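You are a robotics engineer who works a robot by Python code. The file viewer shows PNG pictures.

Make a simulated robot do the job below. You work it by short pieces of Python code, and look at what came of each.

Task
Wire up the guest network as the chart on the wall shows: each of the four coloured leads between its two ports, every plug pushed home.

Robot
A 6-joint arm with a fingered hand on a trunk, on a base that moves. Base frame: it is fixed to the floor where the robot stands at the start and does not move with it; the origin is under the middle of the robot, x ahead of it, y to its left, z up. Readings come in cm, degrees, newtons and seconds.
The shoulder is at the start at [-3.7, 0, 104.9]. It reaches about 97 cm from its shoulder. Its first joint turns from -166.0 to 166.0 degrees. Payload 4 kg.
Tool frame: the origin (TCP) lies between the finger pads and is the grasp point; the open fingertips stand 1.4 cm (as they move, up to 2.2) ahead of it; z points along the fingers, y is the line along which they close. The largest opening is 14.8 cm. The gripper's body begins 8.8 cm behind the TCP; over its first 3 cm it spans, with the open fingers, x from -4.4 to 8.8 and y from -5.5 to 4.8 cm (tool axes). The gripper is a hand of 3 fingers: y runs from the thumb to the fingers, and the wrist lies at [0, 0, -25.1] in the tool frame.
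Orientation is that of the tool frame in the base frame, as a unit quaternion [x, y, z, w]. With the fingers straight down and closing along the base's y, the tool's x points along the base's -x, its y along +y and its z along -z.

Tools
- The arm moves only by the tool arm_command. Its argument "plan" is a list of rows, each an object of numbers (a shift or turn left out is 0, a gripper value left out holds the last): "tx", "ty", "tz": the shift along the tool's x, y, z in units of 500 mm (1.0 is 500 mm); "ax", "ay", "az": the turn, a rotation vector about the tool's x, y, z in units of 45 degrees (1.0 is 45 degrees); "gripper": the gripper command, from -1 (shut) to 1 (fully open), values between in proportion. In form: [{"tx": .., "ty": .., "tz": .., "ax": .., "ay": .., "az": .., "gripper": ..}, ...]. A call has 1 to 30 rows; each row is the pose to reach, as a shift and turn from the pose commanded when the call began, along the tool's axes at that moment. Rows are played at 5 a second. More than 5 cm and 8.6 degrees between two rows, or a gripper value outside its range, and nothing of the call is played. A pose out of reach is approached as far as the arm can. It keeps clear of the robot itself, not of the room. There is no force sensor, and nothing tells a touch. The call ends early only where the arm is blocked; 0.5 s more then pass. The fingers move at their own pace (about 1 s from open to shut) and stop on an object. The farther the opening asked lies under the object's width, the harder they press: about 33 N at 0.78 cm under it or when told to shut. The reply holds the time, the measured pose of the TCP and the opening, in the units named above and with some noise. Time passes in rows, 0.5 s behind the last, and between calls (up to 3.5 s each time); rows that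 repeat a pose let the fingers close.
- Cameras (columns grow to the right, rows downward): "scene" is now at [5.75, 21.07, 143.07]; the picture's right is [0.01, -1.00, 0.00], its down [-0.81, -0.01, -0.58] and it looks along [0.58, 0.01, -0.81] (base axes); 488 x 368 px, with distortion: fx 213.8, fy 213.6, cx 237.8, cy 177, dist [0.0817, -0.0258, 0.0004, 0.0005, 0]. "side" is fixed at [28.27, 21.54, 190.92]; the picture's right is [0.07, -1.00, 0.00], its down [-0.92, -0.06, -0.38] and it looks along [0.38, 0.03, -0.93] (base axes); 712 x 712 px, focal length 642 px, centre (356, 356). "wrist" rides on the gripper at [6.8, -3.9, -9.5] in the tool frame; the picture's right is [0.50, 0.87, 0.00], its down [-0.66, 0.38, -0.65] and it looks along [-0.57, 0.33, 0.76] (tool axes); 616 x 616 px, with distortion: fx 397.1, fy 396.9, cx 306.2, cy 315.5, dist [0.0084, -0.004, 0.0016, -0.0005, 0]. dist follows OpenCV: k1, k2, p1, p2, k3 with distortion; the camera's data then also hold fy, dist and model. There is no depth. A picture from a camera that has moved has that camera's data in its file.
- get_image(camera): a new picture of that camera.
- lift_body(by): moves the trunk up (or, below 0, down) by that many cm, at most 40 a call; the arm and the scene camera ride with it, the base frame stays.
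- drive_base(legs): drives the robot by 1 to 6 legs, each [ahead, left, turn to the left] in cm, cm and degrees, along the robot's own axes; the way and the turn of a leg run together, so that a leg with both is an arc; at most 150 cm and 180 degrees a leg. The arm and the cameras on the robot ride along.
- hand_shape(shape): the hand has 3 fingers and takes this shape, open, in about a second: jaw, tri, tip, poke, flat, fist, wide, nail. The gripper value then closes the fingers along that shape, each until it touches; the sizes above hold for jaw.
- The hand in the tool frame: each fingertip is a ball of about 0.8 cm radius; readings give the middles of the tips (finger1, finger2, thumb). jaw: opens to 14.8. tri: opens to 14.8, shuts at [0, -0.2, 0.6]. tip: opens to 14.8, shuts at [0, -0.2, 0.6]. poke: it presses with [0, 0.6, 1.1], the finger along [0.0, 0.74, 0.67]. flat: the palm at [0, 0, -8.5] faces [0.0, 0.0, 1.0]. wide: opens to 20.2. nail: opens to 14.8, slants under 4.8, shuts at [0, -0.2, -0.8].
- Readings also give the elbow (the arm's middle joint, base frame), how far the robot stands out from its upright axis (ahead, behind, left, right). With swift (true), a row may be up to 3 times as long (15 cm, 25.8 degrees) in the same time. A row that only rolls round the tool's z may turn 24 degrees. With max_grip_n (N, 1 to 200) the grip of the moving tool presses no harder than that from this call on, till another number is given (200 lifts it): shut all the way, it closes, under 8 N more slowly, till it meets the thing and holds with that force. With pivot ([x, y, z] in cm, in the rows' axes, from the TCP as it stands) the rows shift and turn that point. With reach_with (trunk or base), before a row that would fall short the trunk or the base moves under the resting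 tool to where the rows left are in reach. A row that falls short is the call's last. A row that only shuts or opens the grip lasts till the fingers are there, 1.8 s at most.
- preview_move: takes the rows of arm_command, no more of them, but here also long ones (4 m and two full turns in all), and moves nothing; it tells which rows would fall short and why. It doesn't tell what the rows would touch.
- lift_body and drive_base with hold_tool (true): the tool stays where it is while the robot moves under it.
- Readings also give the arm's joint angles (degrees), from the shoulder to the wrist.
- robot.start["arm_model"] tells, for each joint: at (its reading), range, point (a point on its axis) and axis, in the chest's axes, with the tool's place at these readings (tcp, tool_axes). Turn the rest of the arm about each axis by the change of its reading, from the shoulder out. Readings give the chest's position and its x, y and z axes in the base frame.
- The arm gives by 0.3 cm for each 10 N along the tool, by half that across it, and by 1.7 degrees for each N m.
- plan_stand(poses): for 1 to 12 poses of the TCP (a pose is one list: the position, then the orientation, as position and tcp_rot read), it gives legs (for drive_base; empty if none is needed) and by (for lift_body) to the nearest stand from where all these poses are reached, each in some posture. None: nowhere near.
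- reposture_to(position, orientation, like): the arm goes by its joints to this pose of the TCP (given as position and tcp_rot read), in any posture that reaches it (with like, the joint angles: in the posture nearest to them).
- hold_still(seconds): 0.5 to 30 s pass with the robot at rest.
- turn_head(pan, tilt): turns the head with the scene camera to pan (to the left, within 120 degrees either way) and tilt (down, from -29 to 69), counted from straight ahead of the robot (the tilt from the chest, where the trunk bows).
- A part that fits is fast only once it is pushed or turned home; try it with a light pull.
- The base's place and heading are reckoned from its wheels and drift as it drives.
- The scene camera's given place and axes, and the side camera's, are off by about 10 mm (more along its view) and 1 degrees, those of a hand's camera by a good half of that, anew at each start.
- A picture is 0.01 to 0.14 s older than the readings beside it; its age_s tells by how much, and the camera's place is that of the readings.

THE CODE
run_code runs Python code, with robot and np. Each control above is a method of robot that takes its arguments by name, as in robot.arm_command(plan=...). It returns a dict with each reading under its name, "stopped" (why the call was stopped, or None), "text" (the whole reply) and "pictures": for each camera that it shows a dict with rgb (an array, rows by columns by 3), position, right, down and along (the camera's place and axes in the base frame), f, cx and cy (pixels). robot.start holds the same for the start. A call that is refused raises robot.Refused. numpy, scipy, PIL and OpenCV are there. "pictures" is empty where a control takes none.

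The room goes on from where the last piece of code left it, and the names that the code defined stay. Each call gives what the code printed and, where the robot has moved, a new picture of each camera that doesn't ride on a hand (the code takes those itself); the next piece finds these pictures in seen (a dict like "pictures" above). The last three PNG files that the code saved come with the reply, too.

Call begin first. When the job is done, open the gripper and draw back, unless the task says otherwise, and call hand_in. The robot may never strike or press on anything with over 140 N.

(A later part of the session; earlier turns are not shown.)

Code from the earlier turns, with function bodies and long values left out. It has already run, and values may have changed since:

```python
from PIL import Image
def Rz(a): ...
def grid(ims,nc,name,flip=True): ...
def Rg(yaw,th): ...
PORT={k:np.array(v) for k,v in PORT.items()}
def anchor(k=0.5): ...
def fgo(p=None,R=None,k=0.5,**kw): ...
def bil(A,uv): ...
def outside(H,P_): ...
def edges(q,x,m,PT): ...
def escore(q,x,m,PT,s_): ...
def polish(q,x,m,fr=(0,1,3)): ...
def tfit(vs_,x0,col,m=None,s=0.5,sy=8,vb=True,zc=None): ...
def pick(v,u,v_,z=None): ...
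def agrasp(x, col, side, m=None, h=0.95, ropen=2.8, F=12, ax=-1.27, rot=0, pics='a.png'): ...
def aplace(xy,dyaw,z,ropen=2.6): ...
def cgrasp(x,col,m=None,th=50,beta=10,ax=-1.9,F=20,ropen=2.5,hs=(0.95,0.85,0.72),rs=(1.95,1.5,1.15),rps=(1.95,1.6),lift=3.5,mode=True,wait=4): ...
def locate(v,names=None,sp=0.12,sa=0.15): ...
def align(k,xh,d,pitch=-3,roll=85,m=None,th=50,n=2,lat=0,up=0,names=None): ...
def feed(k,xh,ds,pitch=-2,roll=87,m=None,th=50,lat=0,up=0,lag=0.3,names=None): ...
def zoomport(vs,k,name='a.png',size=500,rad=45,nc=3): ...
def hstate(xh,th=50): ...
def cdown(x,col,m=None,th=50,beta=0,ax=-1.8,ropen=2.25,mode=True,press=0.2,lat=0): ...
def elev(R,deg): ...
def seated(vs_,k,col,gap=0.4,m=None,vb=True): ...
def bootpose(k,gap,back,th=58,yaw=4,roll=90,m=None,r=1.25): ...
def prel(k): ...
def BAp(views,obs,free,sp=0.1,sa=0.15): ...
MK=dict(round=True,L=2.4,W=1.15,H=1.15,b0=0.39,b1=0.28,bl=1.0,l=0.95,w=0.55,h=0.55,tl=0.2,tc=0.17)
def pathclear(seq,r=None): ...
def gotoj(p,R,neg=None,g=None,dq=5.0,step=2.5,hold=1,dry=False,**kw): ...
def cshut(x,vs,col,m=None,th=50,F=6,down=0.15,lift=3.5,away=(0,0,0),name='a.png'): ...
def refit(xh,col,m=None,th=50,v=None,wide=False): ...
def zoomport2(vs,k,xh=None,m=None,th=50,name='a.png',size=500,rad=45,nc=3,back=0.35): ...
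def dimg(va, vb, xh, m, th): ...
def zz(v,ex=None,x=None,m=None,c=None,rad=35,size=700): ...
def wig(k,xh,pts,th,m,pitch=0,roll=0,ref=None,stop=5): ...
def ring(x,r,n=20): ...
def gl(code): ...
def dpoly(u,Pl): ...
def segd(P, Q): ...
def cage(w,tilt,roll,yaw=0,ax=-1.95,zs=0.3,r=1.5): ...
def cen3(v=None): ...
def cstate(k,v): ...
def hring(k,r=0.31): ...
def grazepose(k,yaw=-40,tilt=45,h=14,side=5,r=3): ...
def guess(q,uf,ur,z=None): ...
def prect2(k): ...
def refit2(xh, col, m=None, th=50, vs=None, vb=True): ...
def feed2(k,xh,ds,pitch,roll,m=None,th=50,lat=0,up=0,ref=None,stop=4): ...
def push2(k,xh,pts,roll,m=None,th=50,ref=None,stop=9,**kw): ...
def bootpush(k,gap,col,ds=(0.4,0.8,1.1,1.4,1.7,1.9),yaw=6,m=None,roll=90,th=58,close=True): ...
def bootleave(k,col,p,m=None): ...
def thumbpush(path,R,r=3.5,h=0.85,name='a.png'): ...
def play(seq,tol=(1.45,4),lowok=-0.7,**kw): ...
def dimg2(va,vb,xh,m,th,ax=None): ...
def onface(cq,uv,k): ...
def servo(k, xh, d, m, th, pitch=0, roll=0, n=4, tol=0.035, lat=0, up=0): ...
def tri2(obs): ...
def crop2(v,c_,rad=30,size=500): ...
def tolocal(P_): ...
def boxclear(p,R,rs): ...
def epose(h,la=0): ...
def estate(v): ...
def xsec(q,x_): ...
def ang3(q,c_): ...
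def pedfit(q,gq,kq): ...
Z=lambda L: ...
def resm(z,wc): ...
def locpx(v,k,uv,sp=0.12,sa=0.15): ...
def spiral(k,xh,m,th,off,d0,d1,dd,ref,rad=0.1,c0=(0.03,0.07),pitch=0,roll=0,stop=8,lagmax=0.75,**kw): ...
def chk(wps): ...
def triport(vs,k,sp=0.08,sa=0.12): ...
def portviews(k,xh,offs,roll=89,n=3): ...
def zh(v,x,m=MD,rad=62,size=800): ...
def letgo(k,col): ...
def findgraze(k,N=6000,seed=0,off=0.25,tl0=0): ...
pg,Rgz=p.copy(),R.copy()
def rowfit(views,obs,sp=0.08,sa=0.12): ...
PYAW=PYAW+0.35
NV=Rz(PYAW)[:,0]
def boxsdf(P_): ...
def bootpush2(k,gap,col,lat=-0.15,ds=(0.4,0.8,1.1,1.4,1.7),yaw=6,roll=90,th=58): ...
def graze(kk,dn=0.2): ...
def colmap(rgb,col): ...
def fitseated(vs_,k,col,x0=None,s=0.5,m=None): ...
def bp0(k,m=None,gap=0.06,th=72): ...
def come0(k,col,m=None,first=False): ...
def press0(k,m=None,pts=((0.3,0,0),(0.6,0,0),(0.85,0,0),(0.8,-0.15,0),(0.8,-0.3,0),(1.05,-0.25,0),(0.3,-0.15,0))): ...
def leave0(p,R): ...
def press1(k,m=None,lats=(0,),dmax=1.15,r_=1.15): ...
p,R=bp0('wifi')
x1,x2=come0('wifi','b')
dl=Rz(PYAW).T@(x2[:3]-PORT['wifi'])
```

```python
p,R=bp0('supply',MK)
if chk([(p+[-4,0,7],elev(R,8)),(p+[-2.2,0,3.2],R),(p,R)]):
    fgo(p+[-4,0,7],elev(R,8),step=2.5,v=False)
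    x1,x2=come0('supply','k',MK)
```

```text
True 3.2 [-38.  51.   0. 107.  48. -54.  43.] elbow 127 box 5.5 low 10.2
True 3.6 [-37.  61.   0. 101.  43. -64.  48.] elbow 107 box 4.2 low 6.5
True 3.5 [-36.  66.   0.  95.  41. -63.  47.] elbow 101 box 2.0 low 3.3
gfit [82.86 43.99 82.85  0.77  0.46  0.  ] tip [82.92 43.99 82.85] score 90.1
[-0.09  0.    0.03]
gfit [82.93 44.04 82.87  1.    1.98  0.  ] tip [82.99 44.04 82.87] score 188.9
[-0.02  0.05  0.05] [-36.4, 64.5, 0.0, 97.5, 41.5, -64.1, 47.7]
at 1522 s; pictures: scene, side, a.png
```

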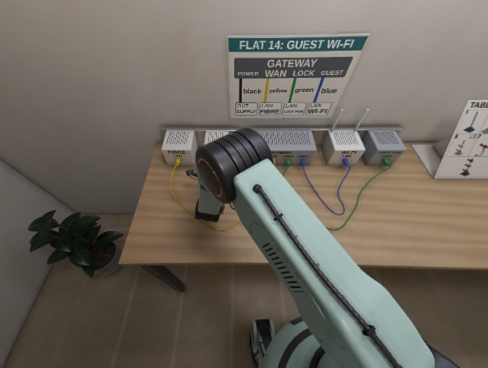

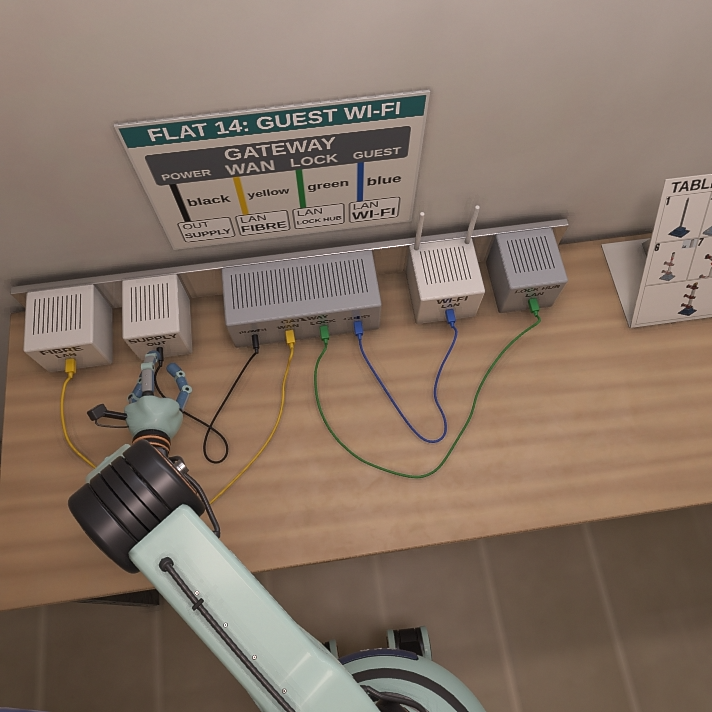

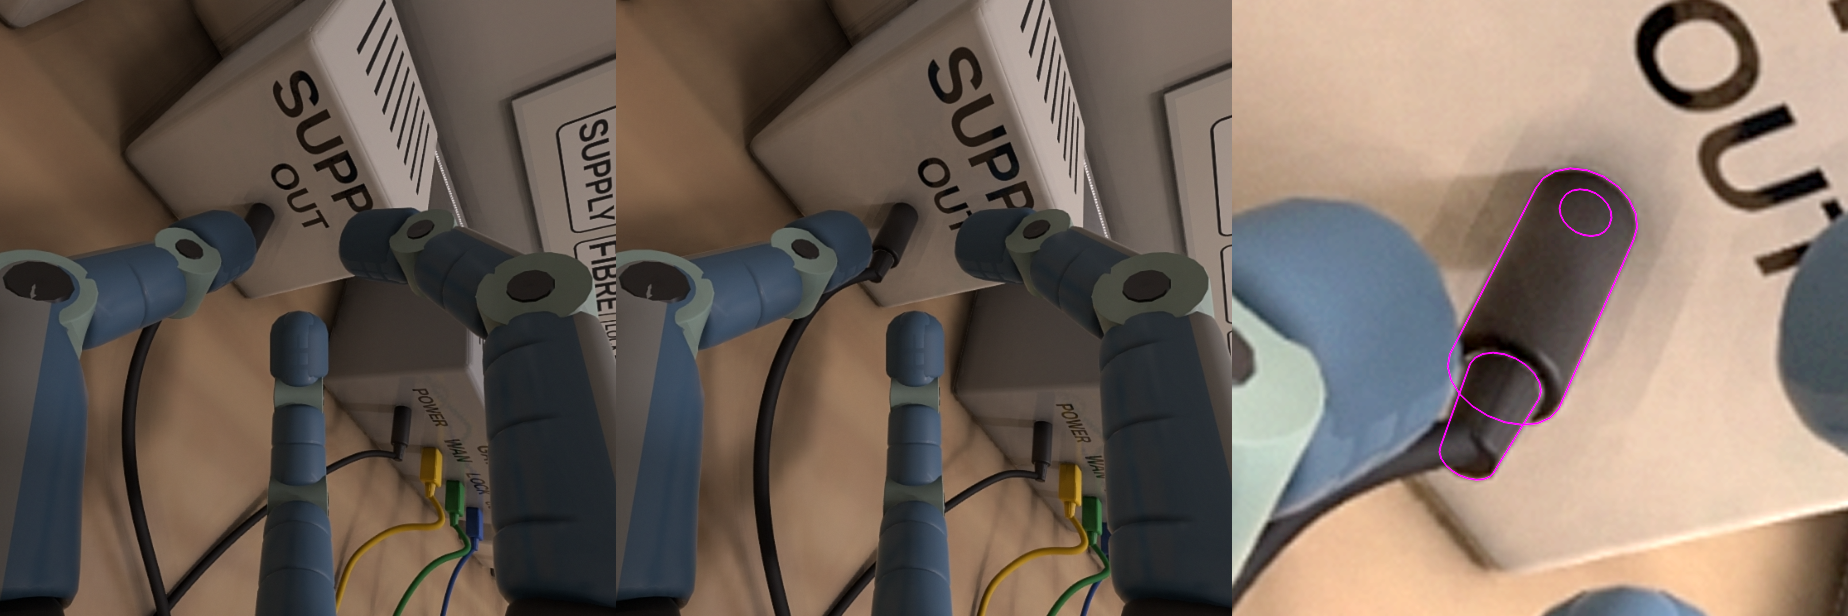

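```python
PORT['supply']=PORT['supply']+[-0.05,0.03,0]
press1('supply',MK,dmax=1.05,r_=1.08)
gotoj((72,44,94),Rgz,neg=False); anchor(0.7)
VF={}
for kk in('fibre','supply','power','wan','lock','guest','wifi','hub'): VF[kk]=graze(kk,0.15)
grid([zz(VF[kk],None,c=PORT[kk]-0.5*NV,size=450,rad=40) for kk in VF],4,'a.png',False)
```

```text
w 0.75 [-3.55  0.1   1.28 -3.63 -0.94  0.24 -3.72  1.02  0.12]
(0.45, 0) [ 0.4   0.21 -0.11] lag 0.05 0.72
(0.75, 0) [0.53 0.08 0.04] lag 0.22 0.65
(0.9, 0) [ 0.46  0.08 -0.13] lag 0.44 0.66
(1.05, 0.0) [ 0.48  0.08 -0.12] lag 0.57 0.66
at [72.02 44.12 93.88] err [ 0.02  0.12 -0.12] ang 0.24 w 2.81 q [-29.8, 42.0, 0.0, 83.4, -12.1, 40.6, 157.7]
(3.04, 1, 7.09, 4)
fibre [-0.46 -3.18 15.26]
(2.98, 9, 7.14, 4)
supply [-0.42 -3.19 15.09]
(2.74, 1, 7.14, 4)
power [-0.53 -3.21 15.07]
(2.75, 1, 7.14, 4)
wan [-0.55 -3.27 15.16]
(2.75, 1, 7.17, 4)
lock [-0.38 -3.26 15.02]
(2.79, 1, 7.09, 4)
guest [-0.28 -3.18 15.16]
(2.67, 1, 7.2, 4)
wifi [-0.39 -3.21 15.23]
(2.66, 1, 7.28, 4)
hub [-0.38 -3.08 15.15]
at 1572 s; pictures: scene, side, b.png, a.png
```

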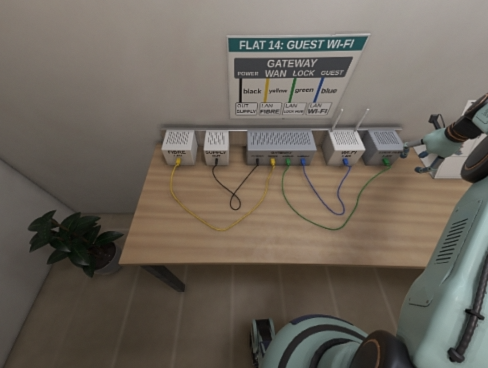

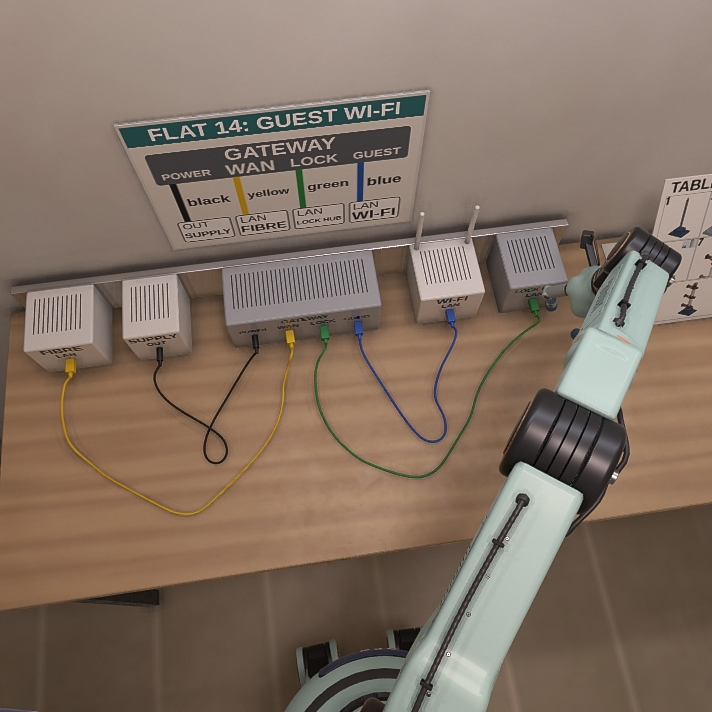

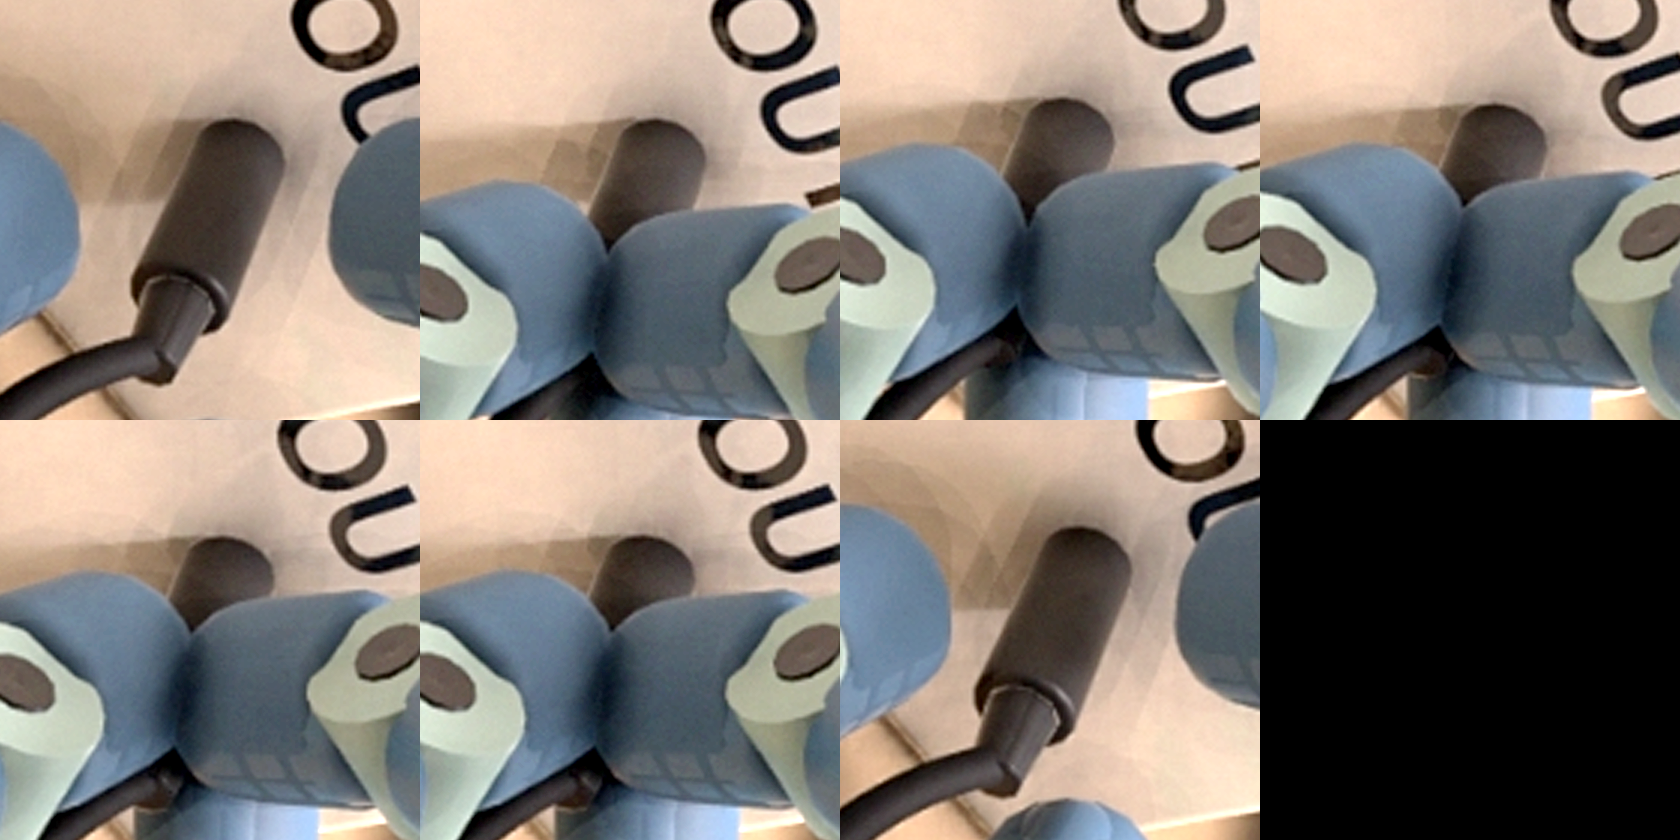

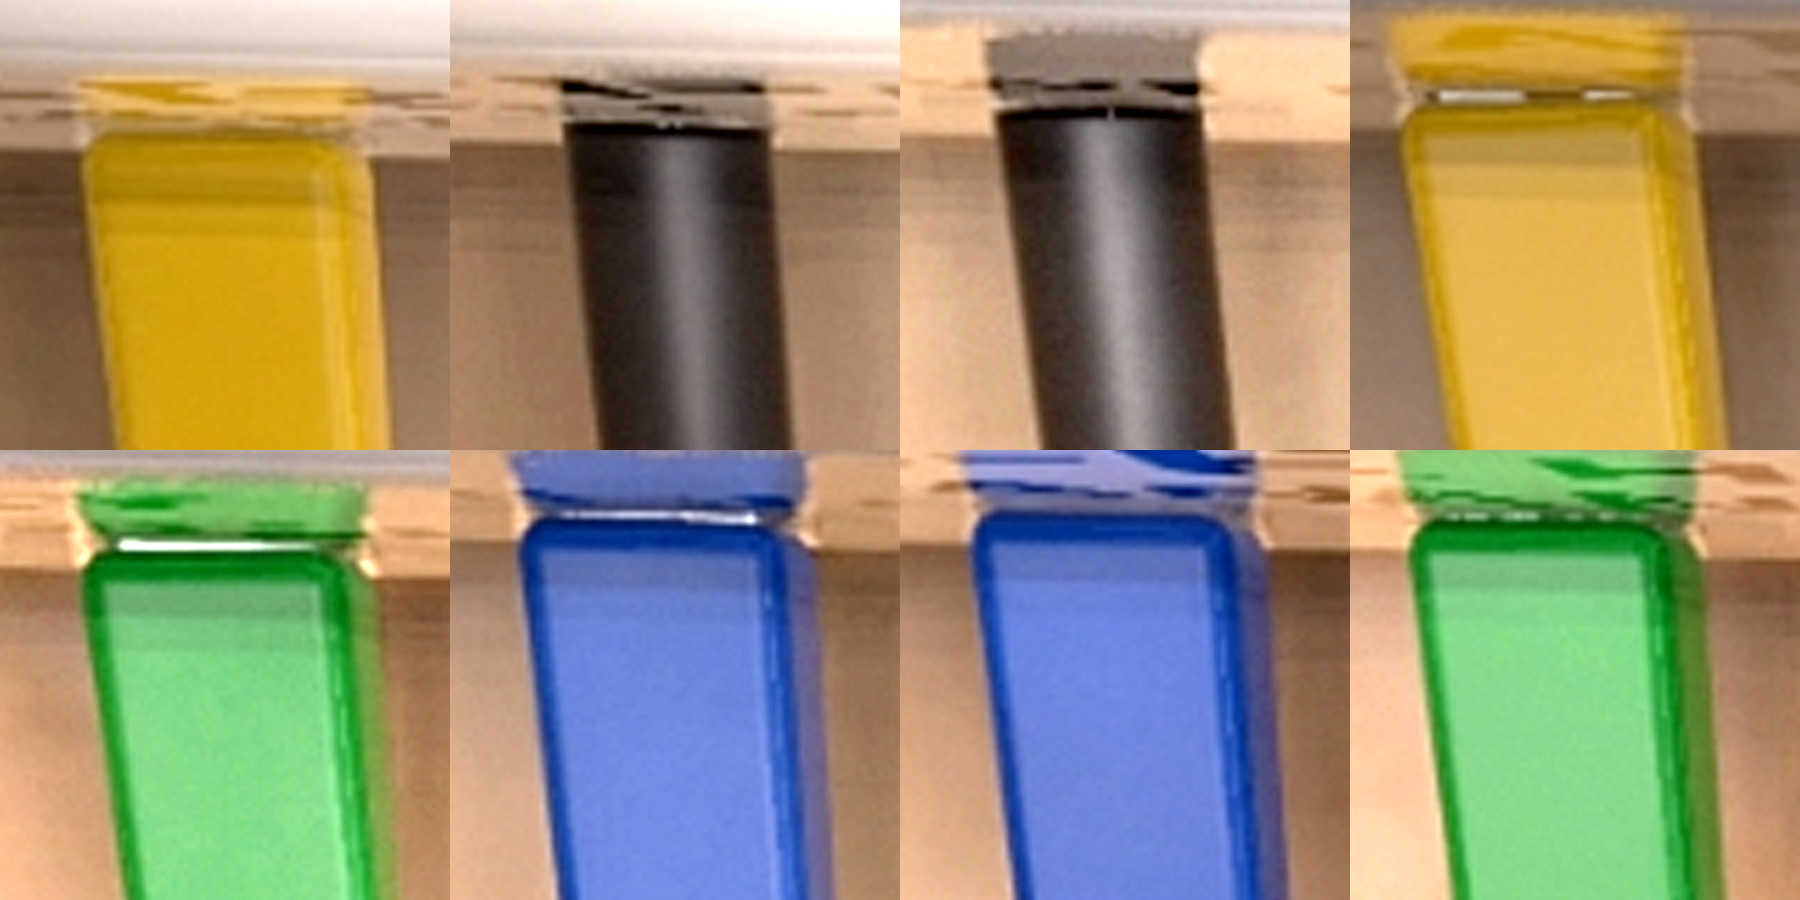

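```python
fgo((66,-20,98),Rg(-20,0),step=2.5,v=False)
fgo((48,-22,104),Rg(-20,0),g=1,step=2.5,hold=3,max_grip_n=200)
robot.hold_still(seconds=3)
s1=robot.get_image(camera='side')['pictures']['side']['rgb']; s0=robot.start['pictures']['side']['rgb']
grid([s0,s1],2,'a.png',False)
Image.fromarray(s1[80:400,0:600]).resize((1800,960),Image.LANCZOS).save('b.png')
r=robot.turn_head(pan=-60,tilt=50); a=r['pictures']['scene']['rgb'] if r['pictures'] else robot.get_image(camera='scene')['pictures']['scene']['rgb']
Image.fromarray(a).resize((976,736),Image.LANCZOS).save('c.png')
r=robot.turn_head(pan=0,tilt=54.5); print(r['text'])
```

```text
at [ 47.81 -21.91 103.91] err [-0.19  0.09 -0.09] ang 0.31 w 14.76 q [51.1, 20.5, 0.0, 104.9, 5.9, 51.3, 25.5]
t: 1582.7
position: [51.37, -11.3, 103.9]
tcp_rot: [0.981, 0.194, 0.001, -0.002]
grip_width: 14.76
shape: jaw
fingertips: [[7.16, 4.13, 0.63], [-7.08, 4.12, 0.59], [-0.01, -8.23, 0.64]]
joint angles: [51.1, 20.6, 0.0, 104.9, 5.9, 51.3, 25.6]
elbow: [29.16, 7.88, 147.82]
trunk travel left (down, up): [-30.0, 1.7]
robot x, y, heading: [14.65, 18.15, 12.4]
stands out: [38.4, 26.0, 33.5, 43.0]
chest position: [10.14, 16.99, 115.71]
chest axes: [[0.9711, 0.2171, -0.099], [-0.2181, 0.9759, 0.0], [0.0967, 0.0216, 0.9951]]
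head pan, tilt: [-0.1, 54.4]
at 1583 s; pictures: scene, side, a.png, b.png, c.png
```

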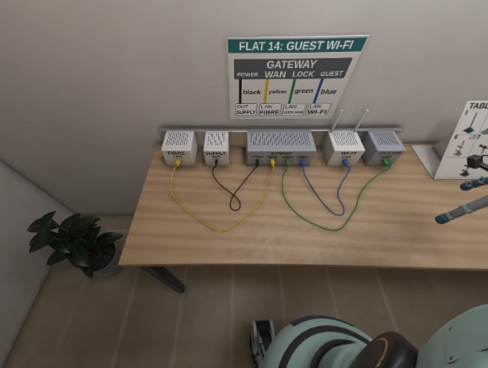

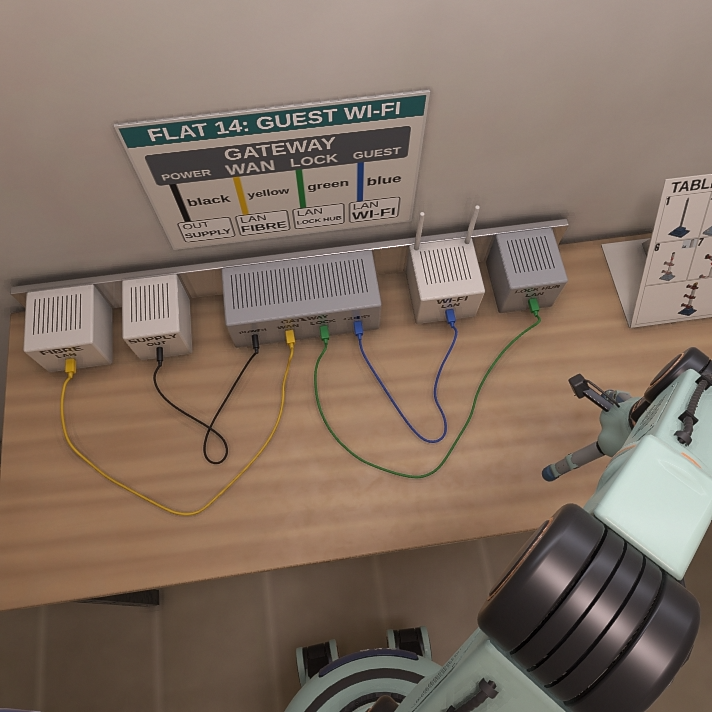

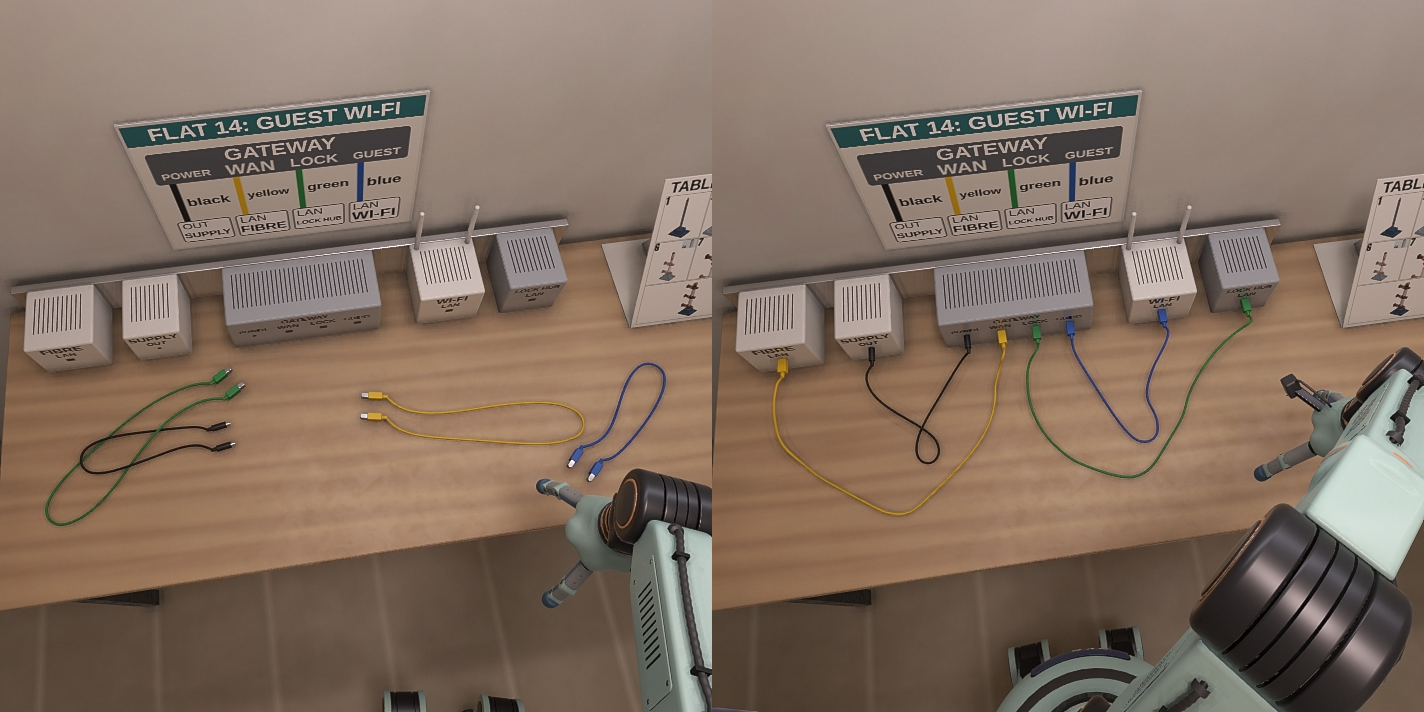

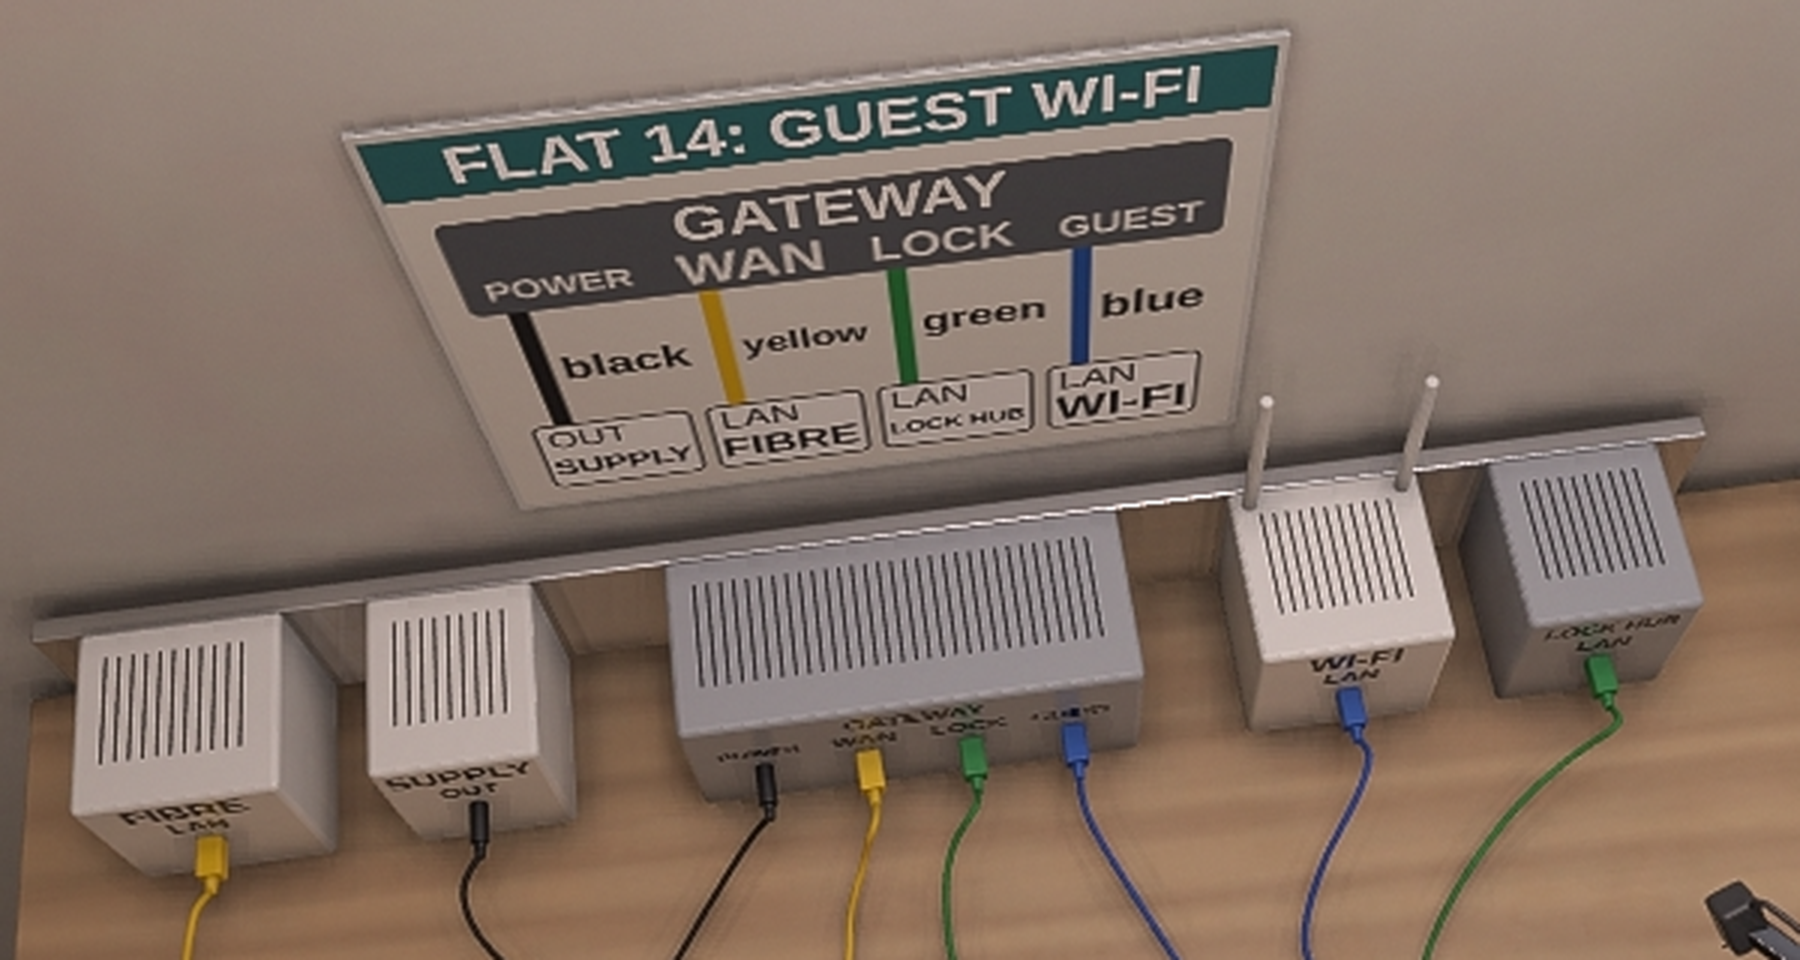

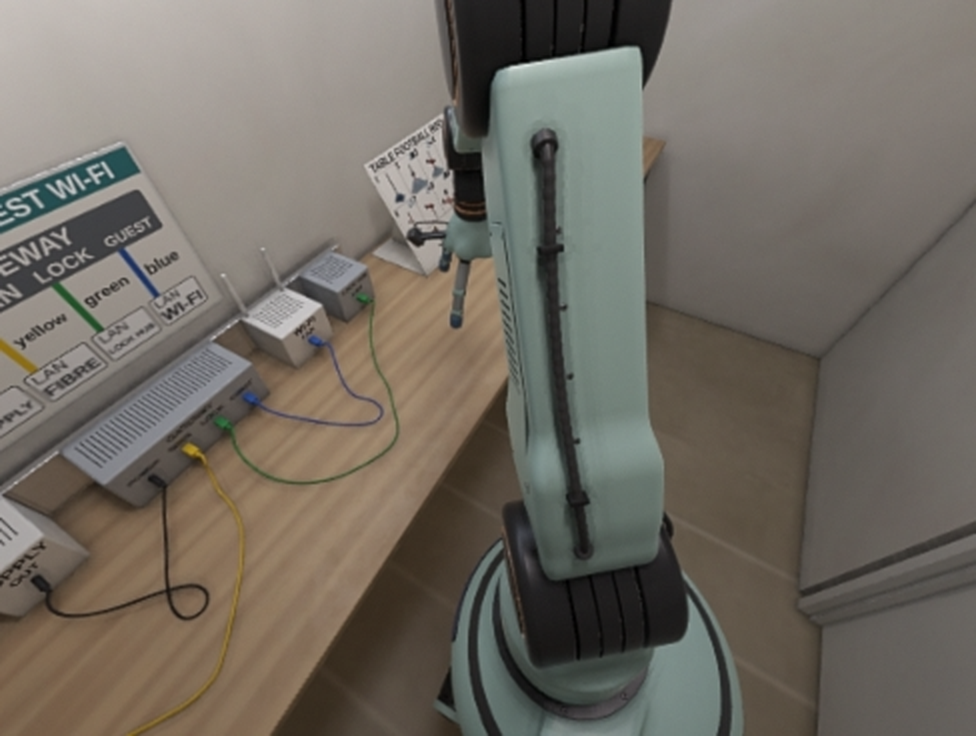

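Request:
hand_in()

```text
Handed in.
```

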